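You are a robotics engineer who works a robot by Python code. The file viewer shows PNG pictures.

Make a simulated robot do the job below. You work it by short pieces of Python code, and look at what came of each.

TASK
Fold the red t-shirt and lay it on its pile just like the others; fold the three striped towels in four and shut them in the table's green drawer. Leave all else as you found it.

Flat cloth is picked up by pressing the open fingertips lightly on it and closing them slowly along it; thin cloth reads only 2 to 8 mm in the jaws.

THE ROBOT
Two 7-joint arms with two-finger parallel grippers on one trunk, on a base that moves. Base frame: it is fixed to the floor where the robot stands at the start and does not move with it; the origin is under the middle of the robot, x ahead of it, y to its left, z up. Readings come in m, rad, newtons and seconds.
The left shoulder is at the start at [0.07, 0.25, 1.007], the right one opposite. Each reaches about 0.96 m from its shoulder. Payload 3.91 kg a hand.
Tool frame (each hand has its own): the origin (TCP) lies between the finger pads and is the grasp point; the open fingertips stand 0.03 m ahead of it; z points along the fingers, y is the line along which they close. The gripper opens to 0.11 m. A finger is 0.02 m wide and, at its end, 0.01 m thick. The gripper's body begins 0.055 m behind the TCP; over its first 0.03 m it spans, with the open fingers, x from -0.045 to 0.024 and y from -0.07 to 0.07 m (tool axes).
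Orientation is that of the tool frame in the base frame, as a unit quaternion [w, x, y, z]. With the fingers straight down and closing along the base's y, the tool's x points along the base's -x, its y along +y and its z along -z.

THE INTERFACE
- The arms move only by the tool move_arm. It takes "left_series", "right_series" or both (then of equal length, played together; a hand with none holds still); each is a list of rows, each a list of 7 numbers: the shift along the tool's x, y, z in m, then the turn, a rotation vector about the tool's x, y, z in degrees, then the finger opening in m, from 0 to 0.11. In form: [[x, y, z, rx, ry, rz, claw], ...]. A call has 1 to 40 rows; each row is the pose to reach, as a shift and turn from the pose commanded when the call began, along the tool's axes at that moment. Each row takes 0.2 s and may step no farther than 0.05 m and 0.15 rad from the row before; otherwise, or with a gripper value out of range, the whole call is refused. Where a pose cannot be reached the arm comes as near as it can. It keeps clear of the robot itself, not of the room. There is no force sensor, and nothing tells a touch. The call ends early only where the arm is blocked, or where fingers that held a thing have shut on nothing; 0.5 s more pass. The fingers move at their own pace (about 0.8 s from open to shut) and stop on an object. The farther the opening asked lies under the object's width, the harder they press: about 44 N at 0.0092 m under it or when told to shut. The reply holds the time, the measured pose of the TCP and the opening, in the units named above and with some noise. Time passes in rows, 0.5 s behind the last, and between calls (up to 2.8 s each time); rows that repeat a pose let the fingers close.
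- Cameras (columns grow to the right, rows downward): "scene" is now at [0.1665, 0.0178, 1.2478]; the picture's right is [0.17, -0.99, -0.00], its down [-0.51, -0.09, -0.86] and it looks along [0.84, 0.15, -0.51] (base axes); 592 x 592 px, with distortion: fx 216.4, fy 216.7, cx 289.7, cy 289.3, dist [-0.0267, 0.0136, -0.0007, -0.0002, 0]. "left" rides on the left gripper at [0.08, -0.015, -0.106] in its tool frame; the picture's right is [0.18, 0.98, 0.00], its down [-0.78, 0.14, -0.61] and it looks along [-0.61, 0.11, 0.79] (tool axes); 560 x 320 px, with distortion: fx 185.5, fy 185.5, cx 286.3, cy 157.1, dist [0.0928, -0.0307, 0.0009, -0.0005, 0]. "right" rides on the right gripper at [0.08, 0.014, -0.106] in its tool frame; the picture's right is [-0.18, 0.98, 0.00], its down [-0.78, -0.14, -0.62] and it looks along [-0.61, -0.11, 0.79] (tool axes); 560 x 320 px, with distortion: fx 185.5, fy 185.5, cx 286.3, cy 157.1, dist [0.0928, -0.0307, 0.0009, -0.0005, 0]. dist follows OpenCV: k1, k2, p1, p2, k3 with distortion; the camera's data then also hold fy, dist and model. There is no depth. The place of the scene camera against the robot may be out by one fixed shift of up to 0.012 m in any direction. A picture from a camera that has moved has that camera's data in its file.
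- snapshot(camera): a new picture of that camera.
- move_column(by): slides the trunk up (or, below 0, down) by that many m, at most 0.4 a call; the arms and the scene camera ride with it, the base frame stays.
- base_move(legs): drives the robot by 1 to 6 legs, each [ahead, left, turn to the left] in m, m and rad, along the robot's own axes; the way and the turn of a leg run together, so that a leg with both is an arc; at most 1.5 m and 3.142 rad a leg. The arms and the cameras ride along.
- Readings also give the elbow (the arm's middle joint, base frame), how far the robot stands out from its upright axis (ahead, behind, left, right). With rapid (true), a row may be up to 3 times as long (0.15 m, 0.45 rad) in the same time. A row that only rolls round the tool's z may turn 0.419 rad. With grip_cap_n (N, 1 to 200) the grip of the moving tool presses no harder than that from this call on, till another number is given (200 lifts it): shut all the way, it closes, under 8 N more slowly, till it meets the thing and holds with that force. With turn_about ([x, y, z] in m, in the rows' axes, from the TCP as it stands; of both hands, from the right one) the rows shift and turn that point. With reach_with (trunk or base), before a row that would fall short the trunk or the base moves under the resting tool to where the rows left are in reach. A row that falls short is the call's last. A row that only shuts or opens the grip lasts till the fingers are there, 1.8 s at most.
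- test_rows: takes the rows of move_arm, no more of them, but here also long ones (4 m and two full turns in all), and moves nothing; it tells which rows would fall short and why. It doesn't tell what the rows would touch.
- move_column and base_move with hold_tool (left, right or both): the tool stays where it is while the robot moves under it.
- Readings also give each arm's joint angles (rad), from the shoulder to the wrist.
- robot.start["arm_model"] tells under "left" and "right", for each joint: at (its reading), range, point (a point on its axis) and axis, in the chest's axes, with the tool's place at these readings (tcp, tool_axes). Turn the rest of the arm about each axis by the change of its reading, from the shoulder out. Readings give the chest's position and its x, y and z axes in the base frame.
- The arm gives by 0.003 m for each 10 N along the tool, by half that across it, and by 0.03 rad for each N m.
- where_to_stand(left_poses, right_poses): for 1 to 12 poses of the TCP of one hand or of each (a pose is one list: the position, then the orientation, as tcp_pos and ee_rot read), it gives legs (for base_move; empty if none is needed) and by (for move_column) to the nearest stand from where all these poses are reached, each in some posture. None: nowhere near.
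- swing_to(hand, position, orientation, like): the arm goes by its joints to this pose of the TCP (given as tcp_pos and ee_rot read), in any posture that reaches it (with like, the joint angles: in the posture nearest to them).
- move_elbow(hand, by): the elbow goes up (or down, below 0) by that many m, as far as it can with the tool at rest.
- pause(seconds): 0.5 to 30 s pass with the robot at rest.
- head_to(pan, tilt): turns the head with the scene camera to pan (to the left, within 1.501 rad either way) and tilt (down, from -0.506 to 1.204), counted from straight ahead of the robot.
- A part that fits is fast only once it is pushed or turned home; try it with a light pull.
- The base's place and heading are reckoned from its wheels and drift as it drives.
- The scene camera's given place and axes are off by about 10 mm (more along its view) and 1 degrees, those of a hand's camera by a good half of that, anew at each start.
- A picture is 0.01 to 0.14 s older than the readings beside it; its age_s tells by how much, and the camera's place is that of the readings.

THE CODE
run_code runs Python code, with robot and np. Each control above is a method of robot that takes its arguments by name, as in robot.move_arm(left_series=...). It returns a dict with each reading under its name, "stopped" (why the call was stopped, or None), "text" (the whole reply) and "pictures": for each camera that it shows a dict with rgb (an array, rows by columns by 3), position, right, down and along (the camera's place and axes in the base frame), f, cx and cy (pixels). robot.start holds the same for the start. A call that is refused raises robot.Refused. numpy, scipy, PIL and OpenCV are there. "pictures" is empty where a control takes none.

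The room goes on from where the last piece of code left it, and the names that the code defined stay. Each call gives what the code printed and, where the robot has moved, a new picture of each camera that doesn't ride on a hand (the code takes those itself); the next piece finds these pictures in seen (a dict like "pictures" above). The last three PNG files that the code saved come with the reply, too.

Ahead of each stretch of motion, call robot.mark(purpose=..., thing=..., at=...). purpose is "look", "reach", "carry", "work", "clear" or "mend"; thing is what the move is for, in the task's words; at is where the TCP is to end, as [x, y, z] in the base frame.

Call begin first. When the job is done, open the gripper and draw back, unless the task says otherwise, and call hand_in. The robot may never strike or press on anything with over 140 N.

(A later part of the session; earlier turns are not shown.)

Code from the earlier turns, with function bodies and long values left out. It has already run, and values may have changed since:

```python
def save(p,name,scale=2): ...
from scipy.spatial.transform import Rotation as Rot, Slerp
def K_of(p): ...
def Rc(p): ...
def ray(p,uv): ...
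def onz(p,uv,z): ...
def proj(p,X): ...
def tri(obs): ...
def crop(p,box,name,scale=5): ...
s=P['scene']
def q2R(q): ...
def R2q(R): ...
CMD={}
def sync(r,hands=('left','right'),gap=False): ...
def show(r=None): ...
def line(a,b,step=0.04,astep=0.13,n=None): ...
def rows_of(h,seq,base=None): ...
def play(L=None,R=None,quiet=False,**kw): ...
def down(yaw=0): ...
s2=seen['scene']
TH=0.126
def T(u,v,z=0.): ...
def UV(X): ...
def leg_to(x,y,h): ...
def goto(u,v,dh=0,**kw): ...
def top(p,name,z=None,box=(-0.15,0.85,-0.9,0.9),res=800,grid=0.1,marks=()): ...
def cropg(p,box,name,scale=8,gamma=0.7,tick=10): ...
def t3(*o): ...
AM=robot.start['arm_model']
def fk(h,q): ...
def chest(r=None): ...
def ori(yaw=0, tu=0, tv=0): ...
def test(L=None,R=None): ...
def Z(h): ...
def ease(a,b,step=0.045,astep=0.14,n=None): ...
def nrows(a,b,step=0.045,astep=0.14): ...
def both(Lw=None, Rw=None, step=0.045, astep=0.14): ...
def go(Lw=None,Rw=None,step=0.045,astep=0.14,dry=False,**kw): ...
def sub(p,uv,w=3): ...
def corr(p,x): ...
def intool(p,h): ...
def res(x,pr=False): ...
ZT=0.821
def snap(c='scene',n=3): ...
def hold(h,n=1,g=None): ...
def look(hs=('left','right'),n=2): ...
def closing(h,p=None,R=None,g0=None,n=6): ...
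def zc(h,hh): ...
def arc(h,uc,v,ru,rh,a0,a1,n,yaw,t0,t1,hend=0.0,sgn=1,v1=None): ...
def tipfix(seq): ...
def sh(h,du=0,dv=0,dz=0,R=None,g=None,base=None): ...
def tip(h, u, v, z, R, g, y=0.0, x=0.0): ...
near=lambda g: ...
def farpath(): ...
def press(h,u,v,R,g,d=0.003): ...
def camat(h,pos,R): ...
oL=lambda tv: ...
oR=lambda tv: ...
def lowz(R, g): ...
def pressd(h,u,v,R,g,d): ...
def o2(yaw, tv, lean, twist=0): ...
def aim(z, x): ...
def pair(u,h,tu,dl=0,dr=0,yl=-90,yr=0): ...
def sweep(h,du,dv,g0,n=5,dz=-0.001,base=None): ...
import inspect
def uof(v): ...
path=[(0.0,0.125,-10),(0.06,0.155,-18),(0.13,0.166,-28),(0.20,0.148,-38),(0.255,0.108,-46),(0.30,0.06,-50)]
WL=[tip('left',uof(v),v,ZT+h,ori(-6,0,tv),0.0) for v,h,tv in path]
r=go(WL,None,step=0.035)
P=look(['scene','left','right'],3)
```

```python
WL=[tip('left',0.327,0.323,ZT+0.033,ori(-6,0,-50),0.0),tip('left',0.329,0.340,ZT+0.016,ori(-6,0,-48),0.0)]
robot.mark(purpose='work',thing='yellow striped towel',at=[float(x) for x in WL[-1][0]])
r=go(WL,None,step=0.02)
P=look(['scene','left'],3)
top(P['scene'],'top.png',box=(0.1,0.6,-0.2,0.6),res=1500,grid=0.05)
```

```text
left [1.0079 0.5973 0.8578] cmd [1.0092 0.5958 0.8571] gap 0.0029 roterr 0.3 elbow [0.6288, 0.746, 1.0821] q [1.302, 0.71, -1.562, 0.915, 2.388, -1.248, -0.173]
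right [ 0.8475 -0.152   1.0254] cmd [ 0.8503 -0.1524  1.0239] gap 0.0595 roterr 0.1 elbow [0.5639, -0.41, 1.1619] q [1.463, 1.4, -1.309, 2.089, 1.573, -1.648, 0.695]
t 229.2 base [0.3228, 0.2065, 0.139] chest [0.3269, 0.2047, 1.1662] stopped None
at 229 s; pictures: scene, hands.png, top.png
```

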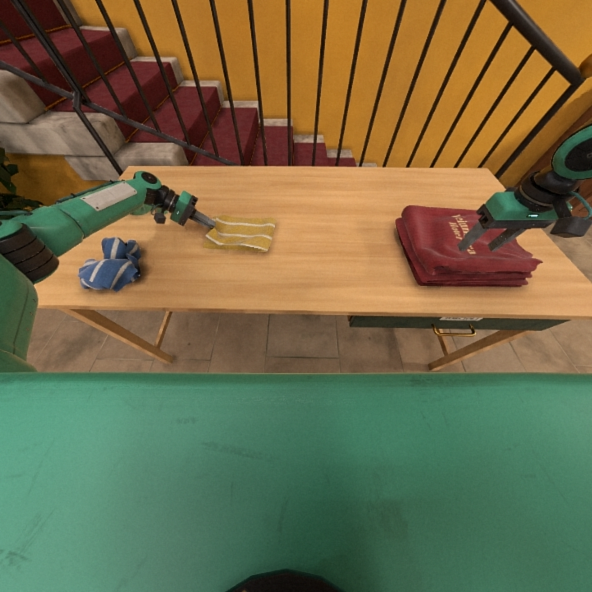

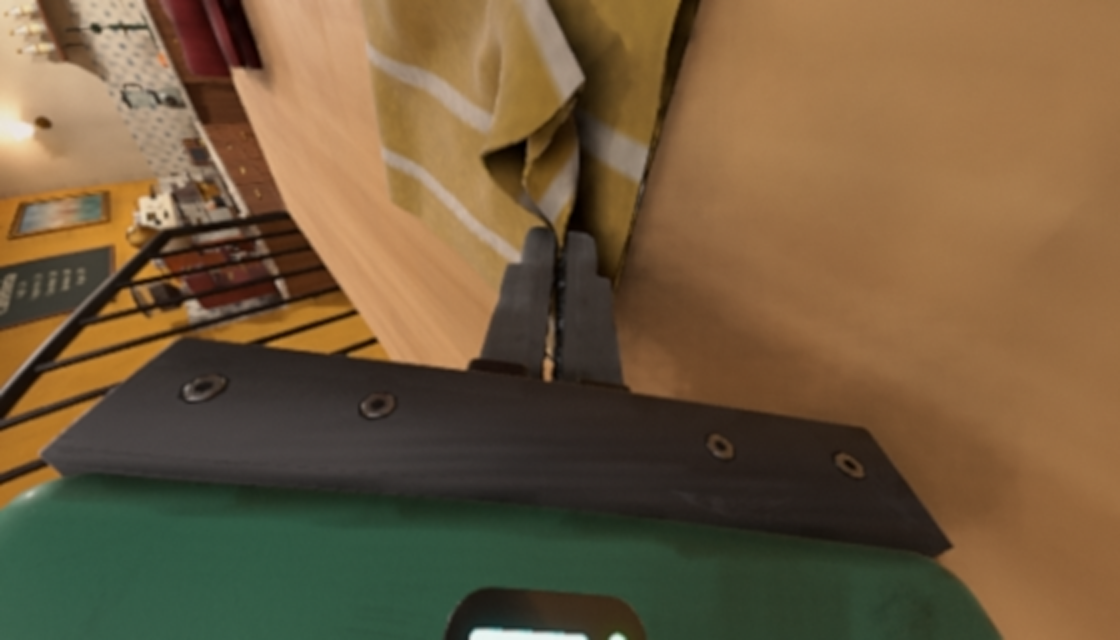

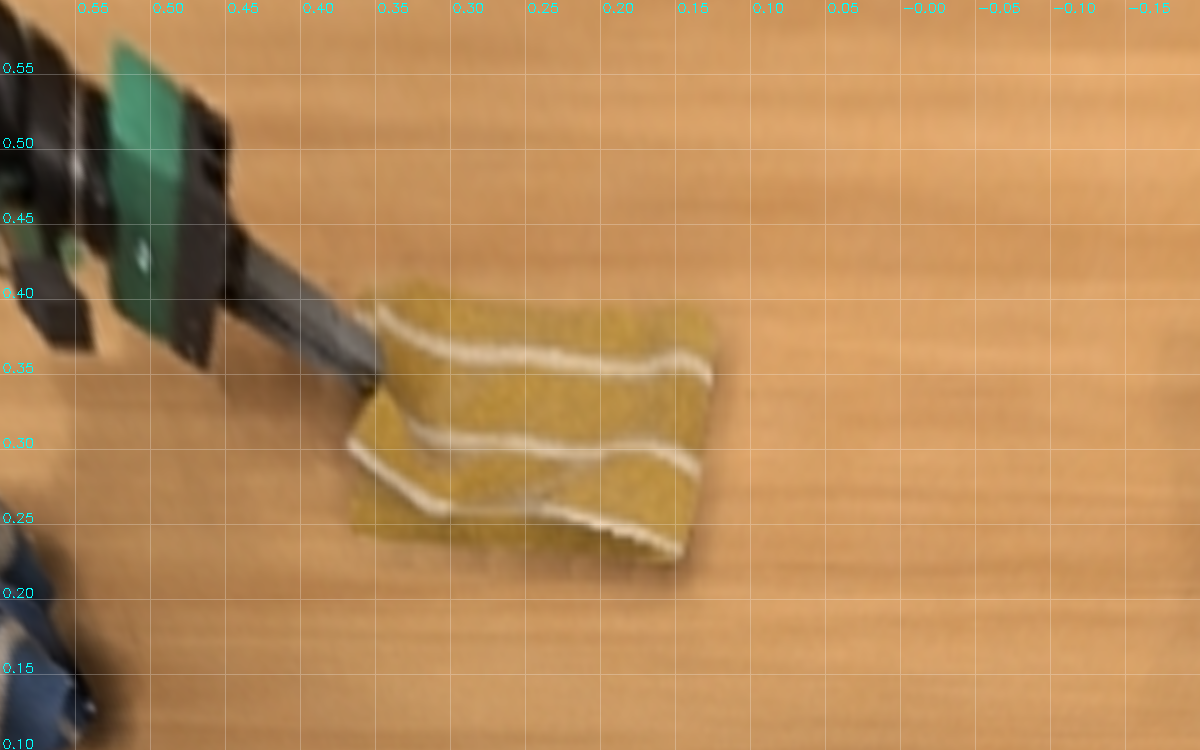

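```python
P=look(['scene','right'],5)
cropg(P['scene'],(420,305,500,345),'c.png',14,0.8)
cropg(P['right'],(140,0,260,50),'c2.png',9,0.8)
for nm in ['s','s2','s3','S4','S9']:
    o=globals()[nm]
    try: print(nm,UV(np.array(o['position'])),np.round(o['along'],2))
    except Exception as e: print(nm,type(o))
print(UV(np.array(P['scene']['position'])),UV(np.array(P['right']['position'])))
```

```text
s [-0.5796 -0.1052  1.2478] [ 0.84  0.15 -0.51]
s2 [-0.5794 -0.1034  1.5779] [ 0.85  0.14 -0.51]
s3 [-0.1966  0.0621  1.5314] [ 0.53  0.07 -0.84]
S4 [-0.1966  0.0612  1.3619] [ 0.53  0.07 -0.84]
S9 [-0.266   0.0671  1.3566] [ 0.53  0.07 -0.84]
[-0.2666  0.0641  1.3573] [-0.0152 -0.3394  1.1208]
at 229 s; pictures: hands.png, c.png, c2.png
```

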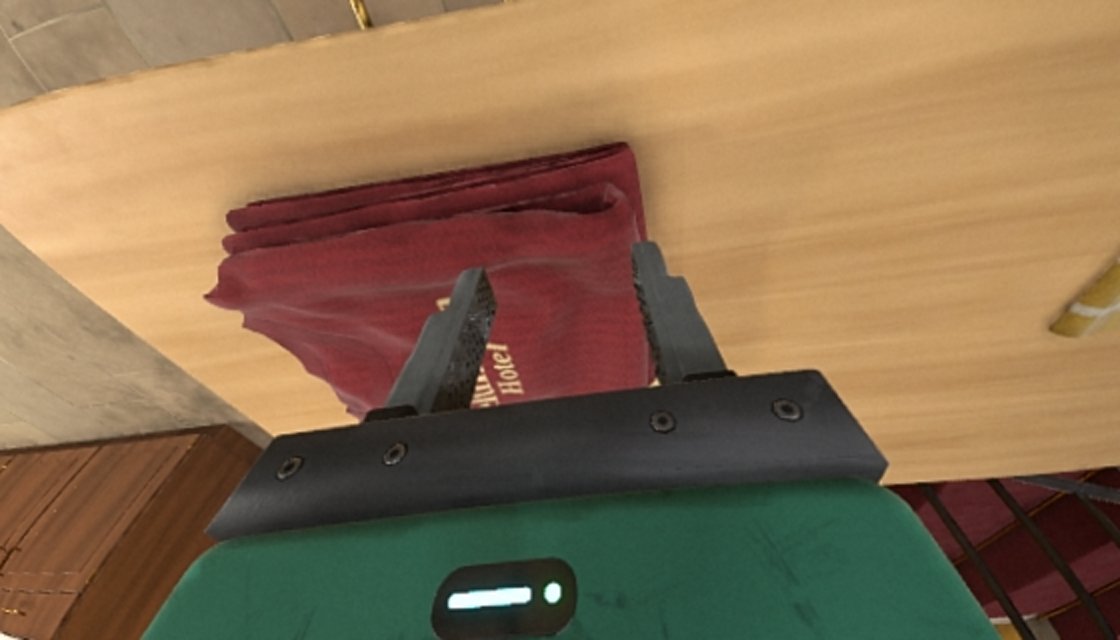

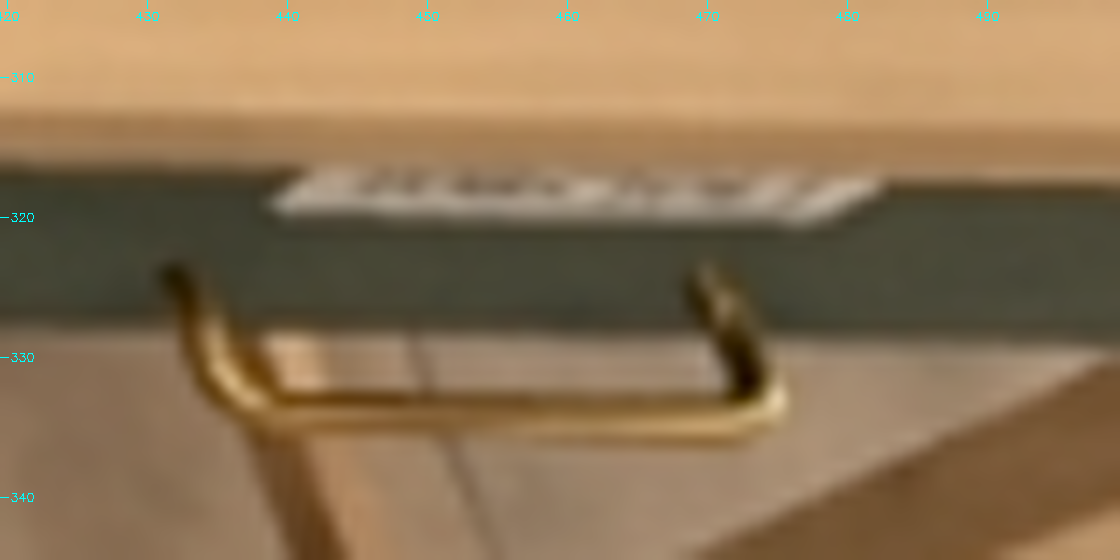

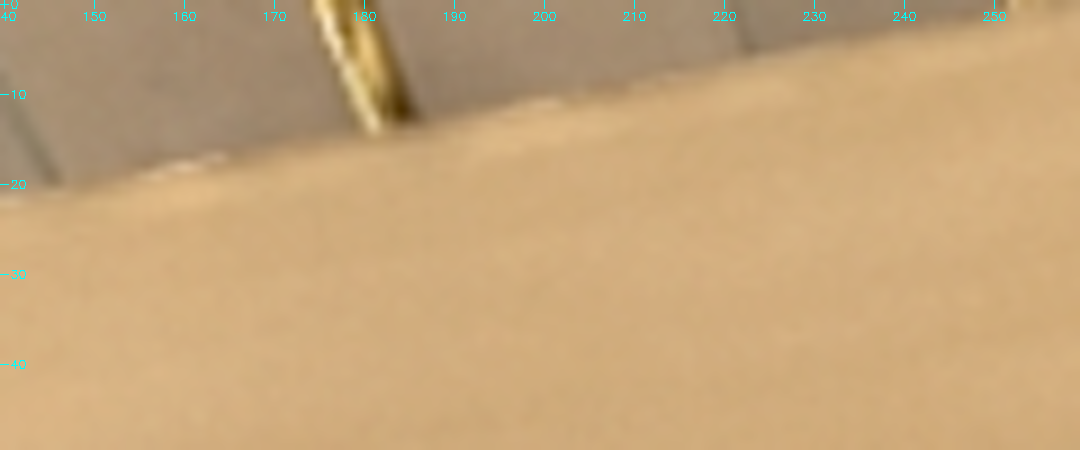

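```python
for nm in ['s','s2']:
    o=globals()[nm]
    q=proj(o,T(-0.04,-0.42,0.72)); print(q)
    q=np.array(q).ravel()
    cropg(o,(int(q[0])-45,int(q[1])-30,int(q[0])+45,int(q[1])+20),nm+'_c.png',13,0.8)
```

```text
[[390.6042 343.4373]]
[[371.4327 401.3812]]
at 229 s; pictures: s_c.png, s2_c.png
```

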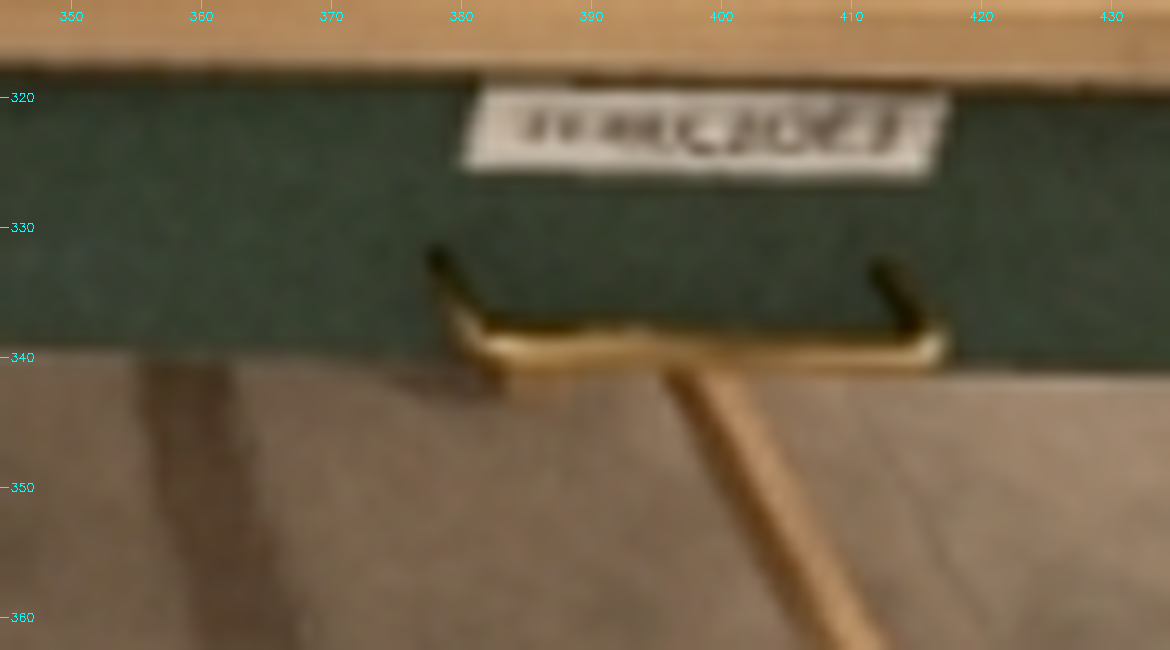

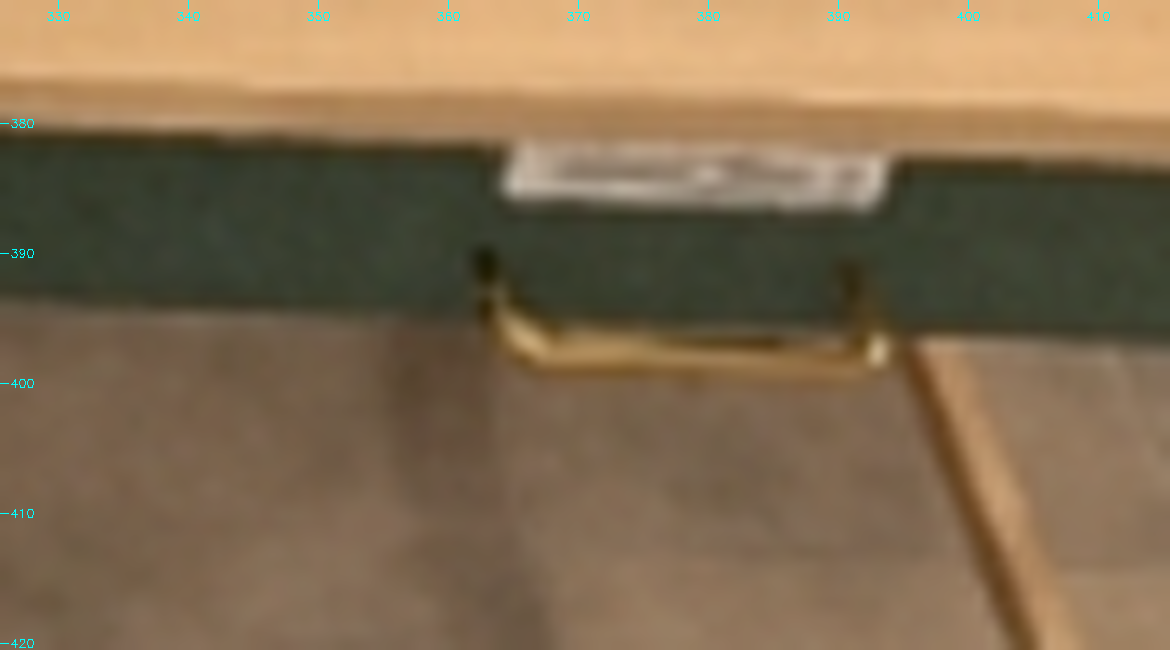

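```python
S=P['scene']
for a,b,c in [((378,332),(363,390.5),(432,324.3)),((412.5,333),(391,392),(469.5,324.7)),((381.5,339),(366,397.5),(437,333.5)),((416.3,339.5),(393,398),(474.5,334.3))]:
    t3((s,a),(s2,b),(S,c))
    t3((s,a),(S,c))
# where rays meet u=0 plane
def onu(p,xy,u0):
    o=UV(np.array(p['position'])); q=UV(onz(p,xy,0.5).ravel()); d=q-o
    return o+d*(u0-o[0])/d[0]
for xy in [(432,324.3),(469.5,324.7),(450,328.3),(450,317),(450,313)]:
    print(xy,onu(S,xy,0.0),onu(S,xy,0.01))
print(UV(onz(P['right'],(182,13),0.735).ravel()),UV(onz(P['right'],(177,0),0.735).ravel()),UV(onz(P['right'],(253,0),0.735).ravel()),UV(onz(P['right'],(182,14),ZT).ravel()))
```

```text
[ 0.0137 -0.3944  0.7155] [array([-0.2,  1.3]), array([-1. , -0.4]), array([ 1.9, -0.8])]
[ 0.0108 -0.3892  0.7206] [array([-1.1,  0.7]), array([ 1.5, -0.6])]
[ 0.0116 -0.5154  0.7158] [array([-0.3,  1.4]), array([-1. , -0.6]), array([ 2.1, -0.7])]
[ 0.0092 -0.5096  0.7208] [array([-1.2,  0.8]), array([ 1.8, -0.6])]
[-0.0166 -0.4001  0.7119] [array([0.4, 1.1]), array([-1.2, -0.4]), array([ 1.4, -0.6])]
[-0.0196 -0.3941  0.7176] [array([-0.7,  0.5]), array([ 0.9, -0.4])]
[-0.0211 -0.5131  0.7186] [array([-0.4,  0.9]), array([-0.7,  0.1]), array([ 1.7, -0.9])]
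[-0.0238 -0.5085  0.7222] [array([-1. ,  0.7]), array([ 1.5, -0.5])]
(432, 324.3) [ 0.     -0.3693  0.741 ] [ 0.01   -0.3856  0.7179]
(469.5, 324.7) [ 0.     -0.4882  0.7374] [ 0.01   -0.5089  0.7142]
(450, 328.3) [ 0.     -0.4453  0.7088] [ 0.01   -0.4644  0.6845]
(450, 317) [ 0.     -0.3928  0.793 ] [ 0.01   -0.41    0.7718]
(450, 313) [ 0.     -0.3767  0.8187] [ 0.01   -0.3933  0.7985]
[-0.0018 -0.502   0.735 ] [-0.0171 -0.5006  0.735 ] [ 0.0014 -0.3869  0.735 ] [-0.0039 -0.4663  0.821 ]
at 229 s; pictures: none, as the robot has not moved
```

```python
Rtab=Rot.from_euler('z',TH)
def axes(R): return np.round((Rtab.inv()*R).as_matrix().T,2)
print(axes(ori(-90,65,0)))
print({h:[np.round(j['range'],2).tolist() for j in AM[h]['joints']] if 'joints' in AM[h] else list(AM[h].keys()) for h in ['right']})
for yaw in (-90,90):
  for tu in (55,65,75):
    R=ori(yaw,tu,0)
    WR=[tip('right',-0.06,-0.41,ZT+0.10,ori(yaw*0.5,tu*0.45,0),0.045),tip('right',-0.085,-0.444,0.76,R,0.04),tip('right',-0.012,-0.444,0.713,R,0.04)]
    r=go(None,WR,dry=True); 
    print(yaw,tu,r['text'][:400])
```

```text
[[ 0.    1.    0.  ]
 [ 0.42  0.    0.91]
 [ 0.91  0.   -0.42]]
{'right': ['at', 'range', 'point', 'axis', 'slides', 'tcp', 'tool_axes']}
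right hand would fall short: row 15, 16 (row 15: joint 2, 3 at its end (1 is at the shoulder); short by 0.044 m and 0.0 rad; another posture of the arm reaches the last pose; with reach_with the robot looks for a place from which the rows are in reach)
-90 55 right hand would fall short: row 15, 16 (row 15: joint 2, 3 at its end (1 is at the shoulder); short by 0.044 m and 0.0 rad; another posture of the arm reaches the last pose; with reach_with the robot looks for a place from which the rows are in reach)
right hand would fall short: row 7, 15, 16, 17 (row 7: joint 4 at its end (1 is at the shoulder); short by 0.005 m and 0.017 rad; another posture of the arm reaches the last pose; with reach_with the robot looks for a place from which the rows are in reach)
-90 65 right hand would fall short: row 7, 15, 16, 17 (row 7: joint 4 at its end (1 is at the shoulder); short by 0.005 m and 0.017 rad; another posture of the arm reaches the last pose; with reach_with the robot looks for a place from which the rows are in reach)
right hand would fall short: row 7, 14, 15, 16, 17 (row 7: joint 4 at its end (1 is at the shoulder); short by 0.016 m and 0.087 rad; another posture of the arm reaches the last pose; with reach_with the robot looks for a place from which the rows are in reach)
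-90 75 right hand would fall short: row 7, 14, 15, 16, 17 (row 7: joint 4 at its end (1 is at the shoulder); short by 0.016 m and 0.087 rad; another posture of the arm reaches the last pose; with reach_with the robot looks for a place from which the rows are in reach)
every row is in reach
90 55 every row is in reach
right hand would fall short: row 7, 8, 9, 10 (row 7: joint 4 at its end (1 is at the shoulder); short by 0.008 m and 0.035 rad; another posture of the arm reaches the last pose; with reach_with the robot looks for a place from which the rows are in reach)
90 65 right hand would fall short: row 7, 8, 9, 10 (row 7: joint 4 at its end (1 is at the shoulder); short by 0.008 m and 0.035 rad; another posture of the arm reaches the last pose; with reach_with the robot looks for a place from which the rows are in reach)
right hand would fall short: row 7, 8, 9, 10, 11, 12, 13 (row 7: joint 4 at its end (1 is at the shoulder); short by 0.026 m and 0.14 rad; another posture of the arm reaches the last pose; with reach_with the robot looks for a place from which the rows are in reach)
90 75 right hand would fall short: row 7, 8, 9, 10, 11, 12, 13 (row 7: joint 4 at its end (1 is at the shoulder); short by 0.026 m and 0.14 rad; another posture of the arm reaches the last pose; with reach_with the robot looks for a place from which the rows are in reach)
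at 229 s; pictures: scene
```

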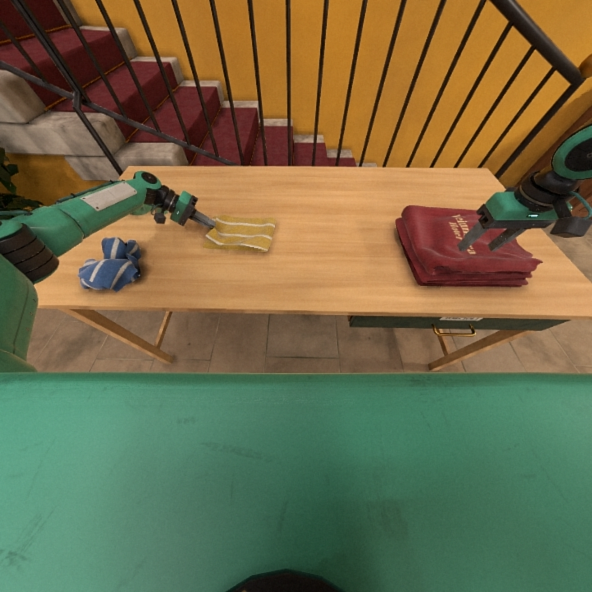

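```python
for tu in (50,55,60):
    R=ori(90,tu,0)
    WR=[tip('right',-0.05,-0.41,ZT+0.08,ori(45,tu*0.35,0),0.045),tip('right',-0.075,-0.444,0.76,R,0.04),tip('right',-0.012,-0.444,0.713,R,0.04),tip('right',-0.32,-0.444,0.713,R,0.0)]
    r=go(None,WR,dry=True); 
print(AM['right']['range'])
```

```text
every row is in reach
every row is in reach
every row is in reach
[[-1.15192, 2.96706], [-0.40143, 2.56563], [-2.56563, 2.56563], [0.03491, 2.51327], [-2.86234, 2.86234], [-2.00713, 2.00713], [-3.00197, 3.00197]]
at 229 s; pictures: scene
```

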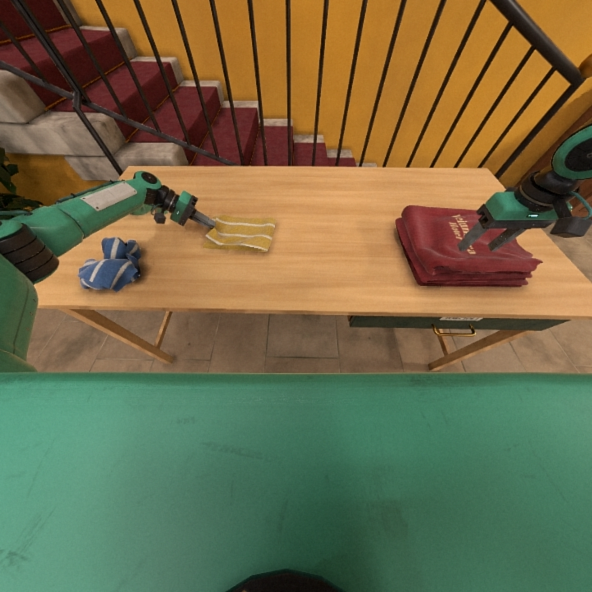

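```python
p,R,g=CMD['left']
yv=R.apply([0,1,0]); zv=R.apply([0,0,1])
WL=[(p-0.010*yv,R,0.026),(p-0.012*yv-0.06*zv,R,0.028),tip('left',0.27,0.47,ZT+0.16,ori(0,0,-20),0.04),tip('left',0.14,0.63,ZT+0.19,ori(0,0,0),0.04)]
RH=ori(90,55,0)
WR=[tip('right',0.02,-0.385,ZT+0.135,ori(20,10,0),0.05),tip('right',-0.05,-0.41,ZT+0.08,ori(45,19,0),0.045),tip('right',-0.068,-0.43,0.82,ori(70,40,0),0.04),tip('right',-0.07,-0.444,0.754,RH,0.036)]
r=go(WL,WR,dry=True)
if 'every' in r['text']:
    robot.mark(purpose='reach',thing='green drawer',at=[float(x) for x in WR[-1][0]])
    r=go(WL,WR)
    P=look(['scene','left','right'],3)
    top(P['scene'],'top.png',box=(0.1,0.6,-0.2,0.6),res=1500,grid=0.05)
```

```text
every row is in reach
left [0.7864 0.8391 1.0405] cmd [0.788  0.8376 1.041 ] gap 0.0408 roterr 0.4 elbow [0.415, 0.8569, 1.2] q [1.934, 1.332, -1.841, 1.578, 1.651, -1.648, 0.232]
right [ 0.6894 -0.2566  0.7752] cmd [ 0.6903 -0.2574  0.7742] gap 0.0367 roterr 0.3 elbow [0.3312, -0.4231, 1.158] q [1.503, 1.969, -2.55, 2.203, -0.969, -0.469, 0.572]
t 234.0 base [0.3227, 0.2065, 0.141] chest [0.3248, 0.205, 1.1645] stopped None
at 234 s; pictures: scene, hands.png, top.png
```

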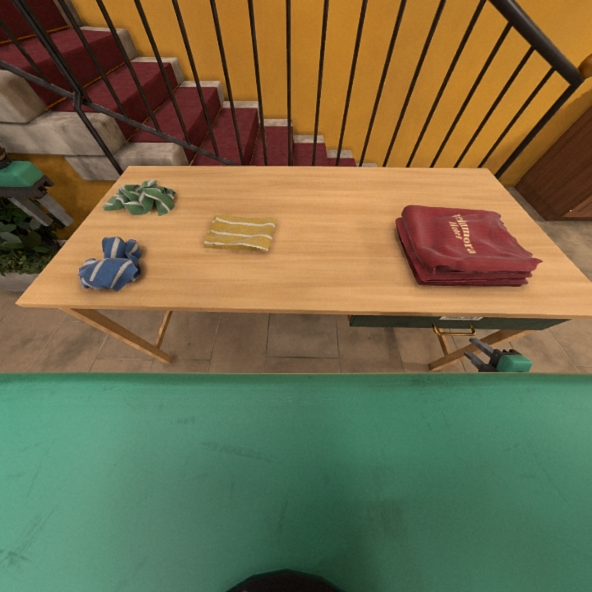

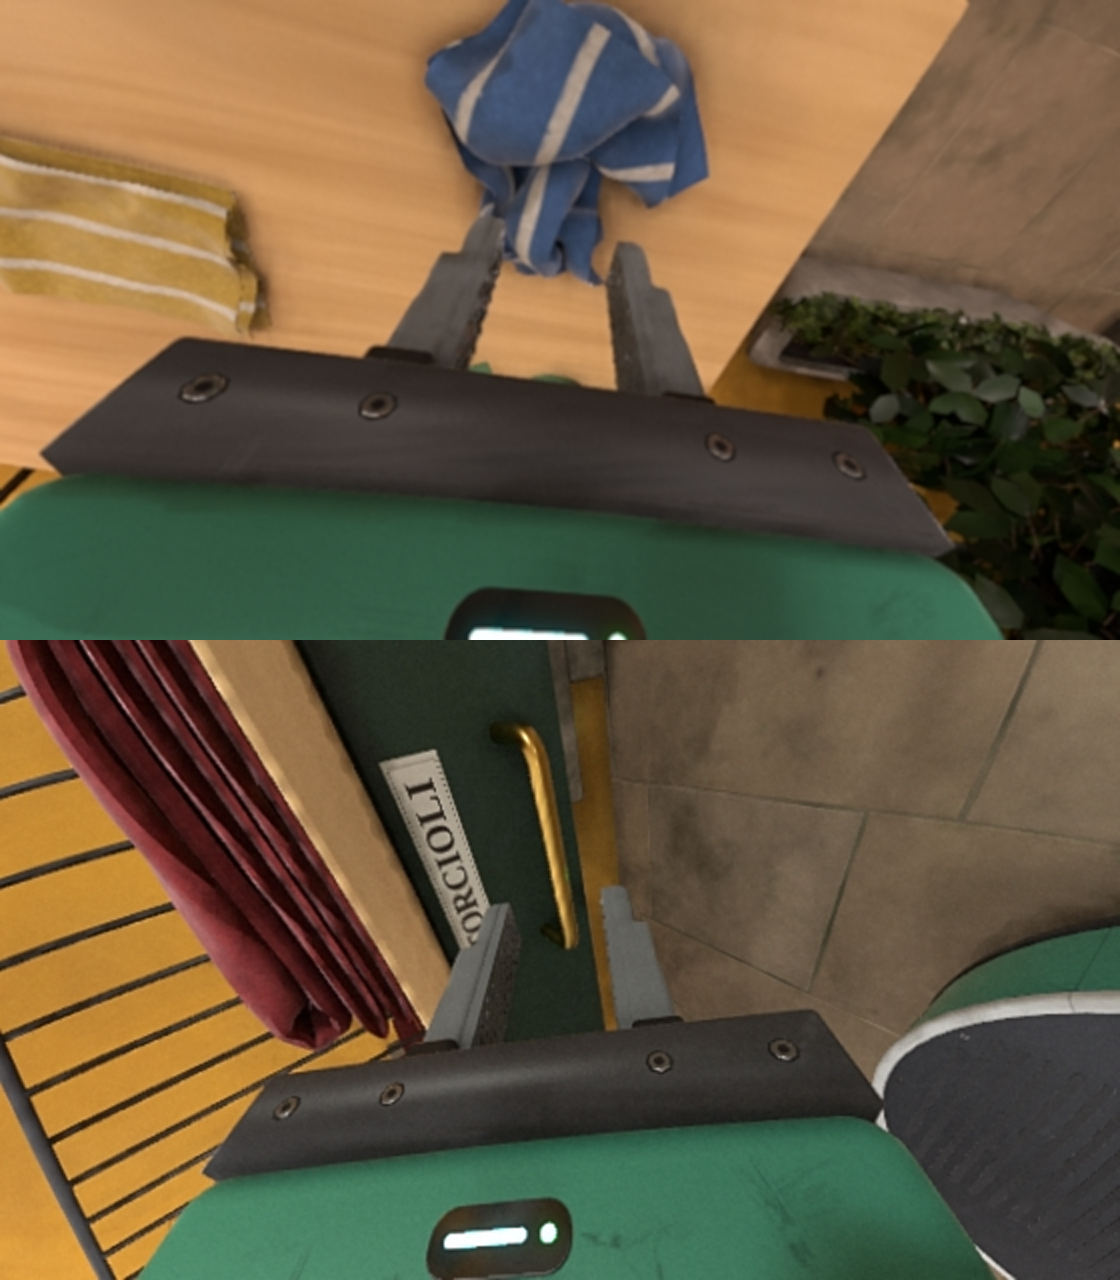

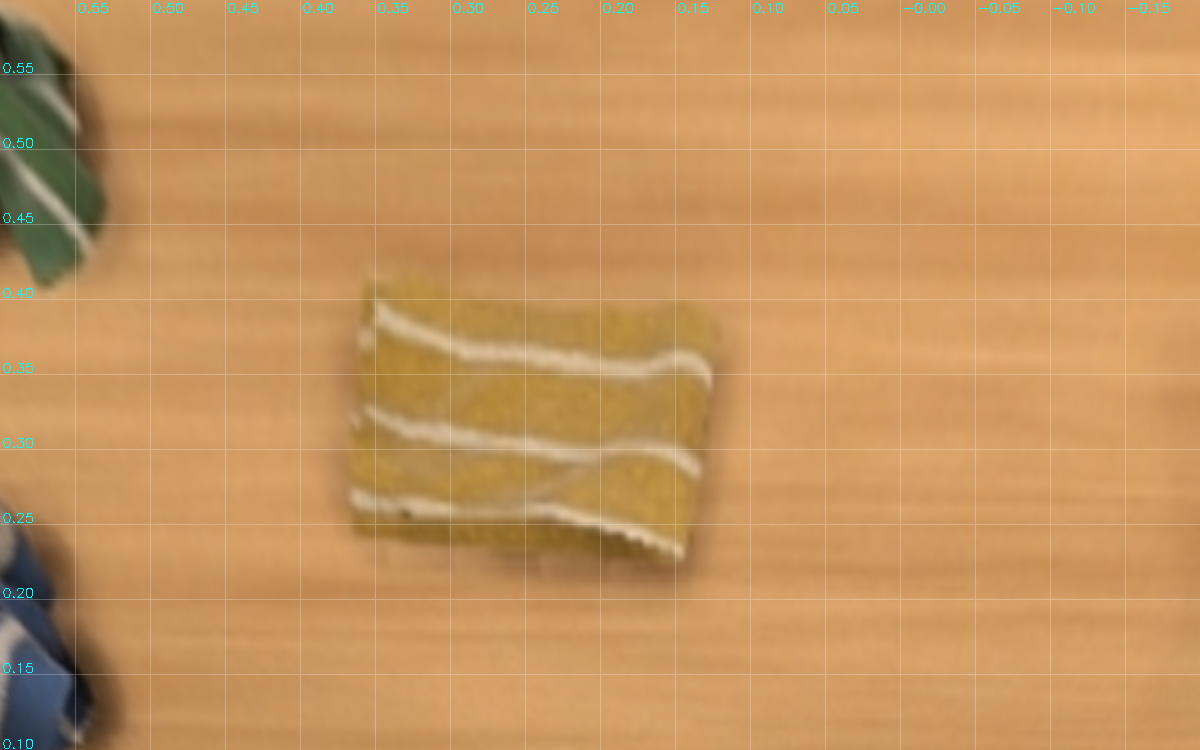

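```python
Rr_=P['right']; S=P['scene']
BL0=P['left']; BS0=P['scene']
t3((Rr_,(248.5,46.5)),(S,(469.5,324.7)))
t3((Rr_,(274,146)),(S,(432,324.3)))
t3((Rr_,(264,47.5)),(S,(474.5,333.8)))
t3((Rr_,(285.5,150)),(S,(436.5,333.0)))
for X in [(-0.024,-0.49,0.72),(-0.024,-0.40,0.72),(0.008,-0.503,0.72),(0.008,-0.385,0.72),(-0.003,-0.45,ZT)]:
    print(X,proj(Rr_,T(*X)))
cropg(Rr_,(200,20,340,170),'c.png',6,0.8)
cropg(S,(420,305,500,345),'c2.png',14,0.8)
```

```text
[ 0.0048 -0.5003  0.7264] [array([2.6, 1.5]), array([ 0.8, -0.5])]
[ 0.0067 -0.381   0.7266] [array([1.7, 0.7]), array([ 0.5, -0.7])]
[-0.0262 -0.5004  0.7272] [array([1.9, 1. ]), array([ 0.5, -0.4])]
[-0.0212 -0.3863  0.7247] [array([2. , 0.8]), array([ 0.5, -0.8])]
(-0.024, -0.49, 0.72) [[274.152   59.7251]]
(-0.024, -0.4, 0.72) [[289.9929 141.0799]]
(0.008, -0.503, 0.72) [[254.5327  43.1986]]
(0.008, -0.385, 0.72) [[278.5115 141.9534]]
(-0.003, -0.45, 0.821) [[181.4671 134.6581]]
at 234 s; pictures: c.png, c2.png
```

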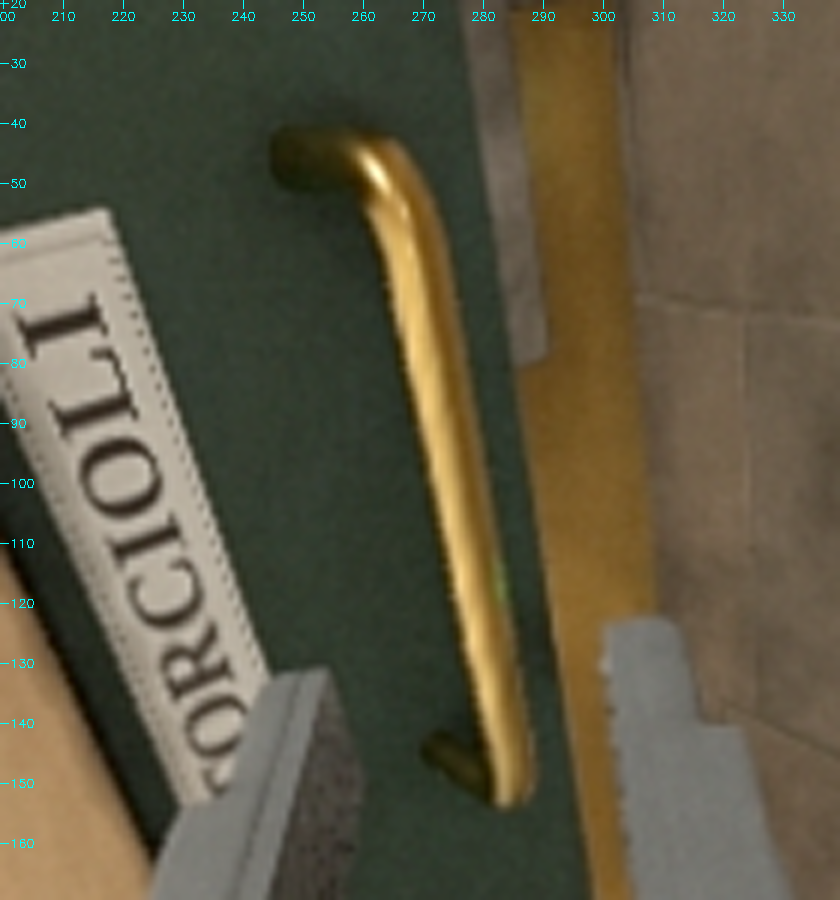

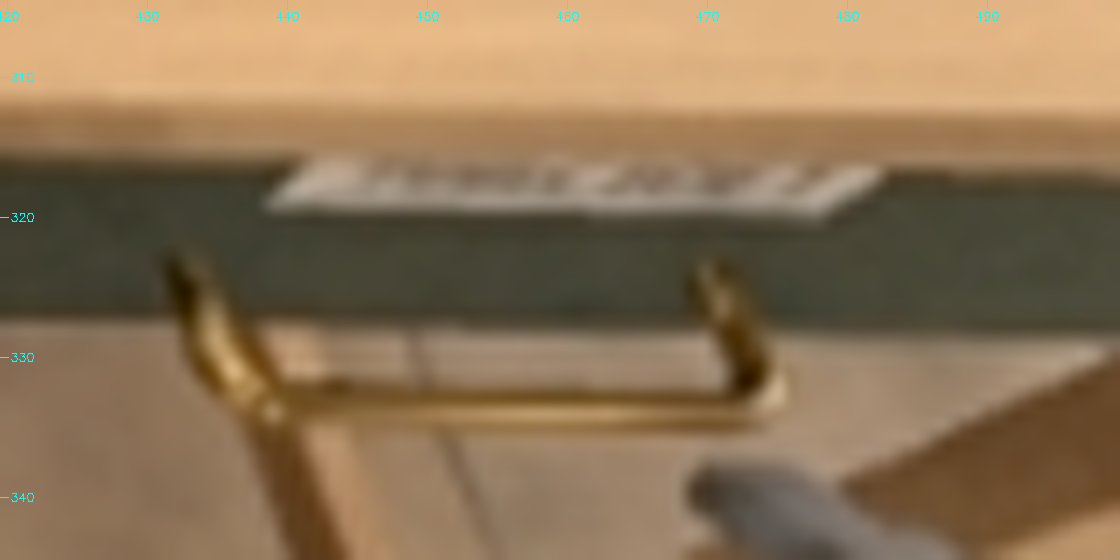

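```python
HG=tip('right',-0.0145,-0.443,0.720,RH,0.03)
robot.mark(purpose='reach',thing='green drawer',at=[float(x) for x in HG[0]])
_,Rw=both(None,[tip('right',-0.04,-0.443,0.738,RH,0.03),HG],step=0.02)
Rw+= [(HG[0],RH,g) for g in (0.02,0.01,0.0,0.0)]
r=play(None,Rw)
gap=r['right_gap'] if 'right_gap' in r else None
print([k for k in r.keys()])
P=look(['right'],2)
```

```text
left [0.7864 0.8385 1.0414] cmd [0.788  0.8376 1.041 ] gap 0.0408 roterr 0.4 elbow [0.414, 0.857, 1.1999] q [1.934, 1.333, -1.84, 1.58, 1.651, -1.648, 0.234]
right [ 0.7433 -0.249   0.7396] cmd [ 0.7452 -0.2494  0.7402] gap 0.0097 roterr 0.8 elbow [0.455, -0.433, 1.1552] q [1.337, 1.653, -2.47, 2.08, -0.935, -0.656, 0.766]
t 236.2 base [0.3227, 0.2065, 0.139] chest [0.3251, 0.2043, 1.1652] stopped None
['stopped', 'text', 'time_s', 'left_tcp_pos', 'left_ee_rot', 'left_finger_gap', 'left_joint angles', 'left_elbow', 'right_tcp_pos', 'right_ee_rot', 'right_finger_gap', 'right_joint angles', 'right_elbow', "right joints allow a turn about the tool's z of", 'trunk travel left (down, up)', 'robot x, y, heading', 'stands out', 'chest position', 'chest axes', 'head pan, tilt', 'pictures']
at 236 s; pictures: scene, hands.png
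```

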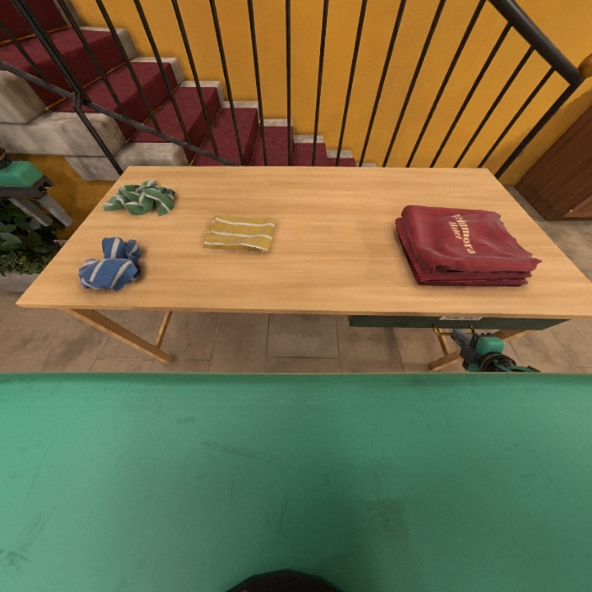

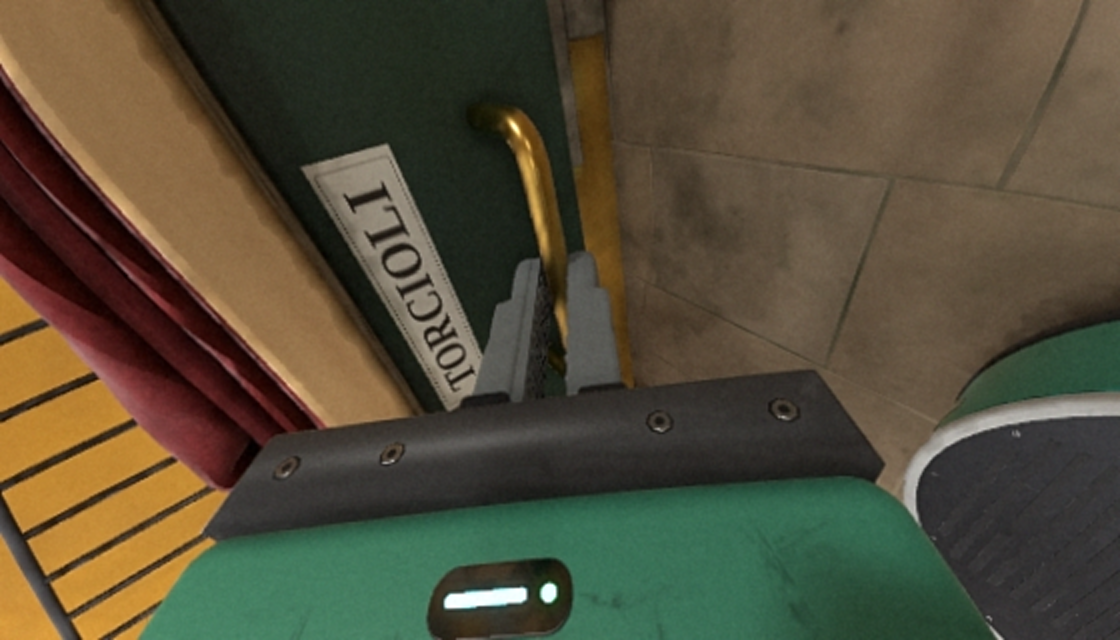

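```python
H0=CMD['right']
W=[sh('right',du=-0.02,dv=0.0004,base=H0),sh('right',du=-0.20,dv=0.004,base=H0)]
robot.mark(purpose='work',thing='green drawer',at=[float(x) for x in W[-1][0]])
r=go(None,W,step=[0.01,0.03])
P=look(['right'],2)
```

```text
left [0.7863 0.8376 1.0418] cmd [0.788  0.8376 1.041 ] gap 0.0408 roterr 0.4 elbow [0.414, 0.8572, 1.2012] q [1.934, 1.333, -1.843, 1.58, 1.651, -1.644, 0.234]
right [ 0.5469 -0.2706  0.7376] cmd [ 0.5463 -0.2706  0.7402] gap 0.0097 roterr 1.2 elbow [0.4549, -0.4332, 1.1851] q [0.496, 1.679, -2.229, 2.126, -1.41, -1.14, 1.073]
t 238.6 base [0.3227, 0.2064, 0.139] chest [0.3254, 0.2035, 1.166] stopped None
at 239 s; pictures: scene, hands.png
```

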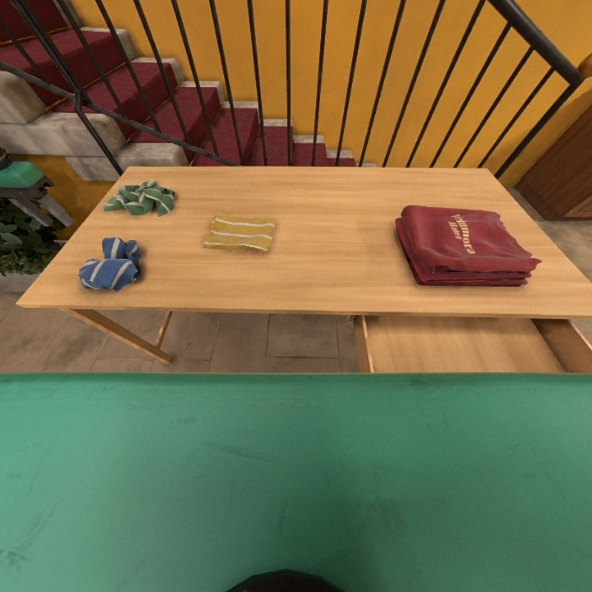

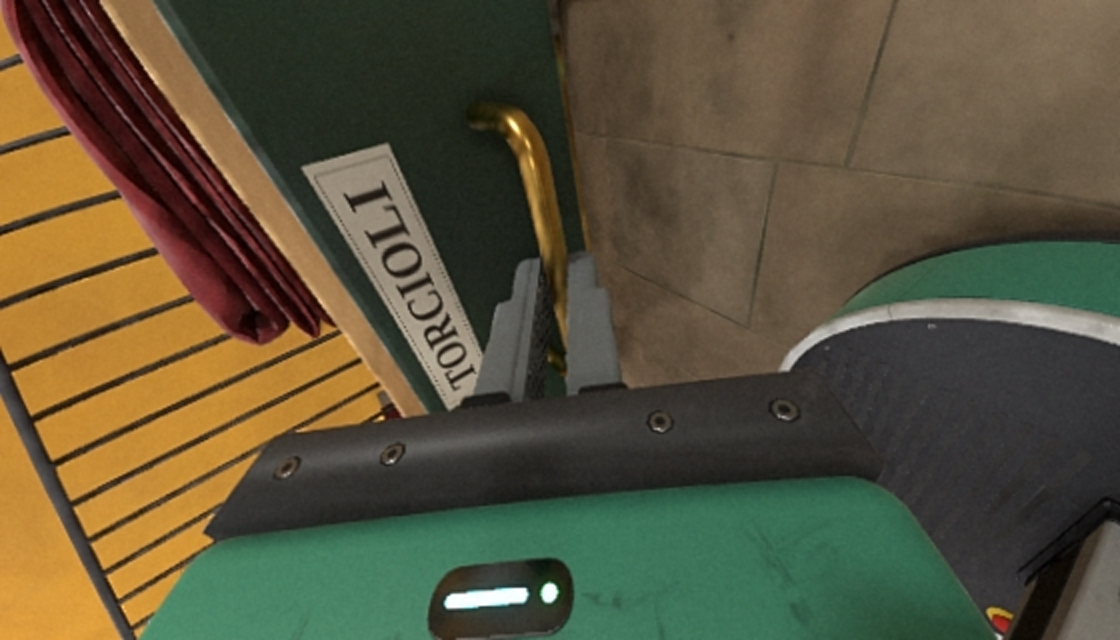

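```python
W=[sh('right',du=-0.34,dv=0.0068,dz=-0.001,base=H0)]
r=go(None,W,step=0.014,dry=True)
if 'every' in r['text']:
    robot.mark(purpose='work',thing='green drawer',at=[float(x) for x in W[-1][0]])
    r=go(None,W,step=0.014,grip_cap_n=25)
    P=look(['right'],2)
    print(UV(np.array(r['right_tcp_pos'])),UV(CMD['right'][0]))
```

```text
every row is in reach
left [0.7873 0.8385 1.0405] cmd [0.788  0.8376 1.041 ] gap 0.0408 roterr 0.3 elbow [0.414, 0.8572, 1.2012] q [1.934, 1.333, -1.843, 1.581, 1.651, -1.646, 0.234]
right [ 0.4151 -0.2855  0.7361] cmd [ 0.407  -0.2854  0.7392] gap 0.0099 roterr 1.2 elbow [0.467, -0.4301, 1.1231] q [-0.033, 1.504, -2.126, 1.993, -1.524, -1.58, 1.115]
t 241.2 base [0.3231, 0.2065, 0.141] chest [0.3273, 0.204, 1.1653] stopped None
[-0.3711 -0.4373  0.7361] [-0.3791 -0.4362  0.7392]
at 241 s; pictures: scene, hands.png
```

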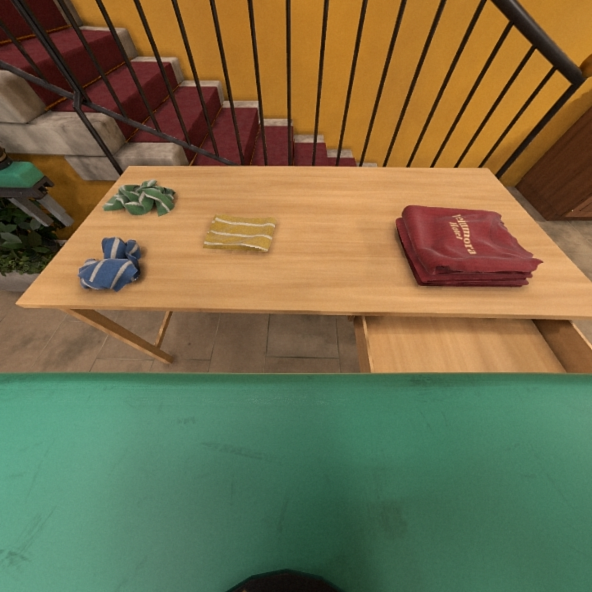

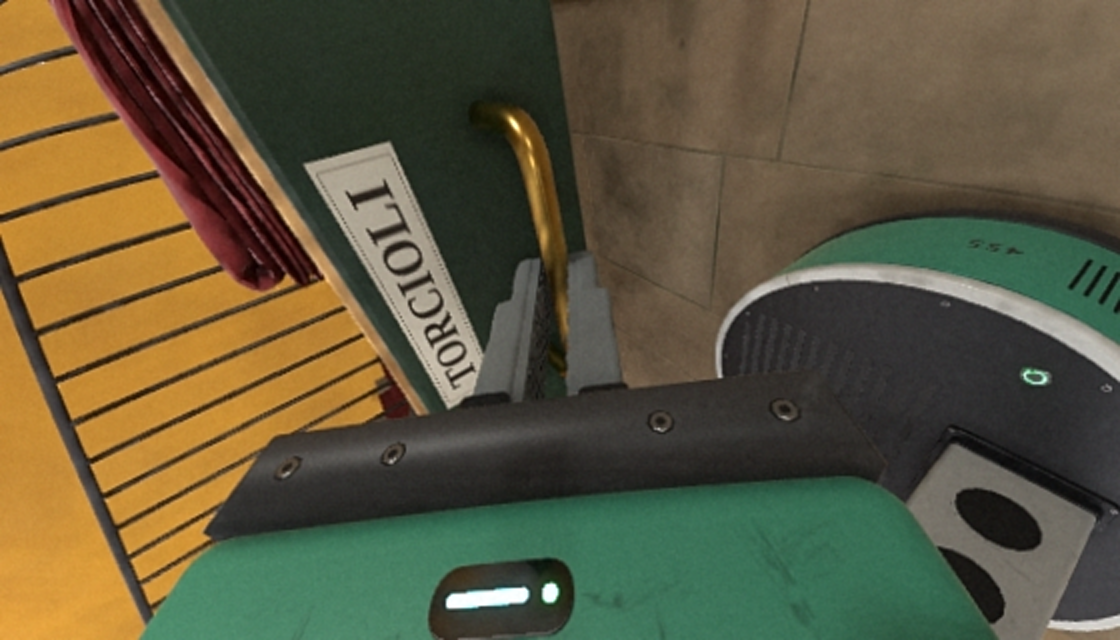

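```python
H1=sh('right',du=-0.331,dv=0.006,dz=-0.002,base=H0)
HOPEN=H1
zv=RH.apply([0,0,1])
W=[(H1[0],RH,0.03),(H1[0]-0.04*zv,RH,0.036),tip('right',-0.385,-0.46,0.85,ori(70,32,0),0.04),tip('right',-0.28,-0.47,0.87,ori(40,12,0),0.04),tip('right',-0.15,-0.44,0.89,ori(10,0,0),0.04)]
r=go(None,W,step=[0.003,0.03,0.045,0.045,0.045],dry=True)
if 'every' in r['text']:
    robot.mark(purpose='clear',thing='green drawer',at=[float(x) for x in W[-1][0]])
    r=go(None,W,step=[0.003,0.03,0.045,0.045,0.045],grip_cap_n=200)
    P=look(['right','scene'],3)
```

```text
every row is in reach
left [0.7862 0.8394 1.0409] cmd [0.788  0.8376 1.041 ] gap 0.0408 roterr 0.4 elbow [0.414, 0.8572, 1.2012] q [1.934, 1.335, -1.843, 1.581, 1.651, -1.646, 0.234]
right [ 0.6338 -0.26    0.924 ] cmd [ 0.6348 -0.2604  0.923 ] gap 0.0391 roterr 0.1 elbow [0.5521, -0.2521, 1.4769] q [-0.262, 2.557, -0.867, 2.419, -0.956, 0.176, 2.929]
t 246.4 base [0.3228, 0.2065, 0.139] chest [0.3254, 0.2054, 1.1654] stopped None
at 246 s; pictures: scene, hands.png
```

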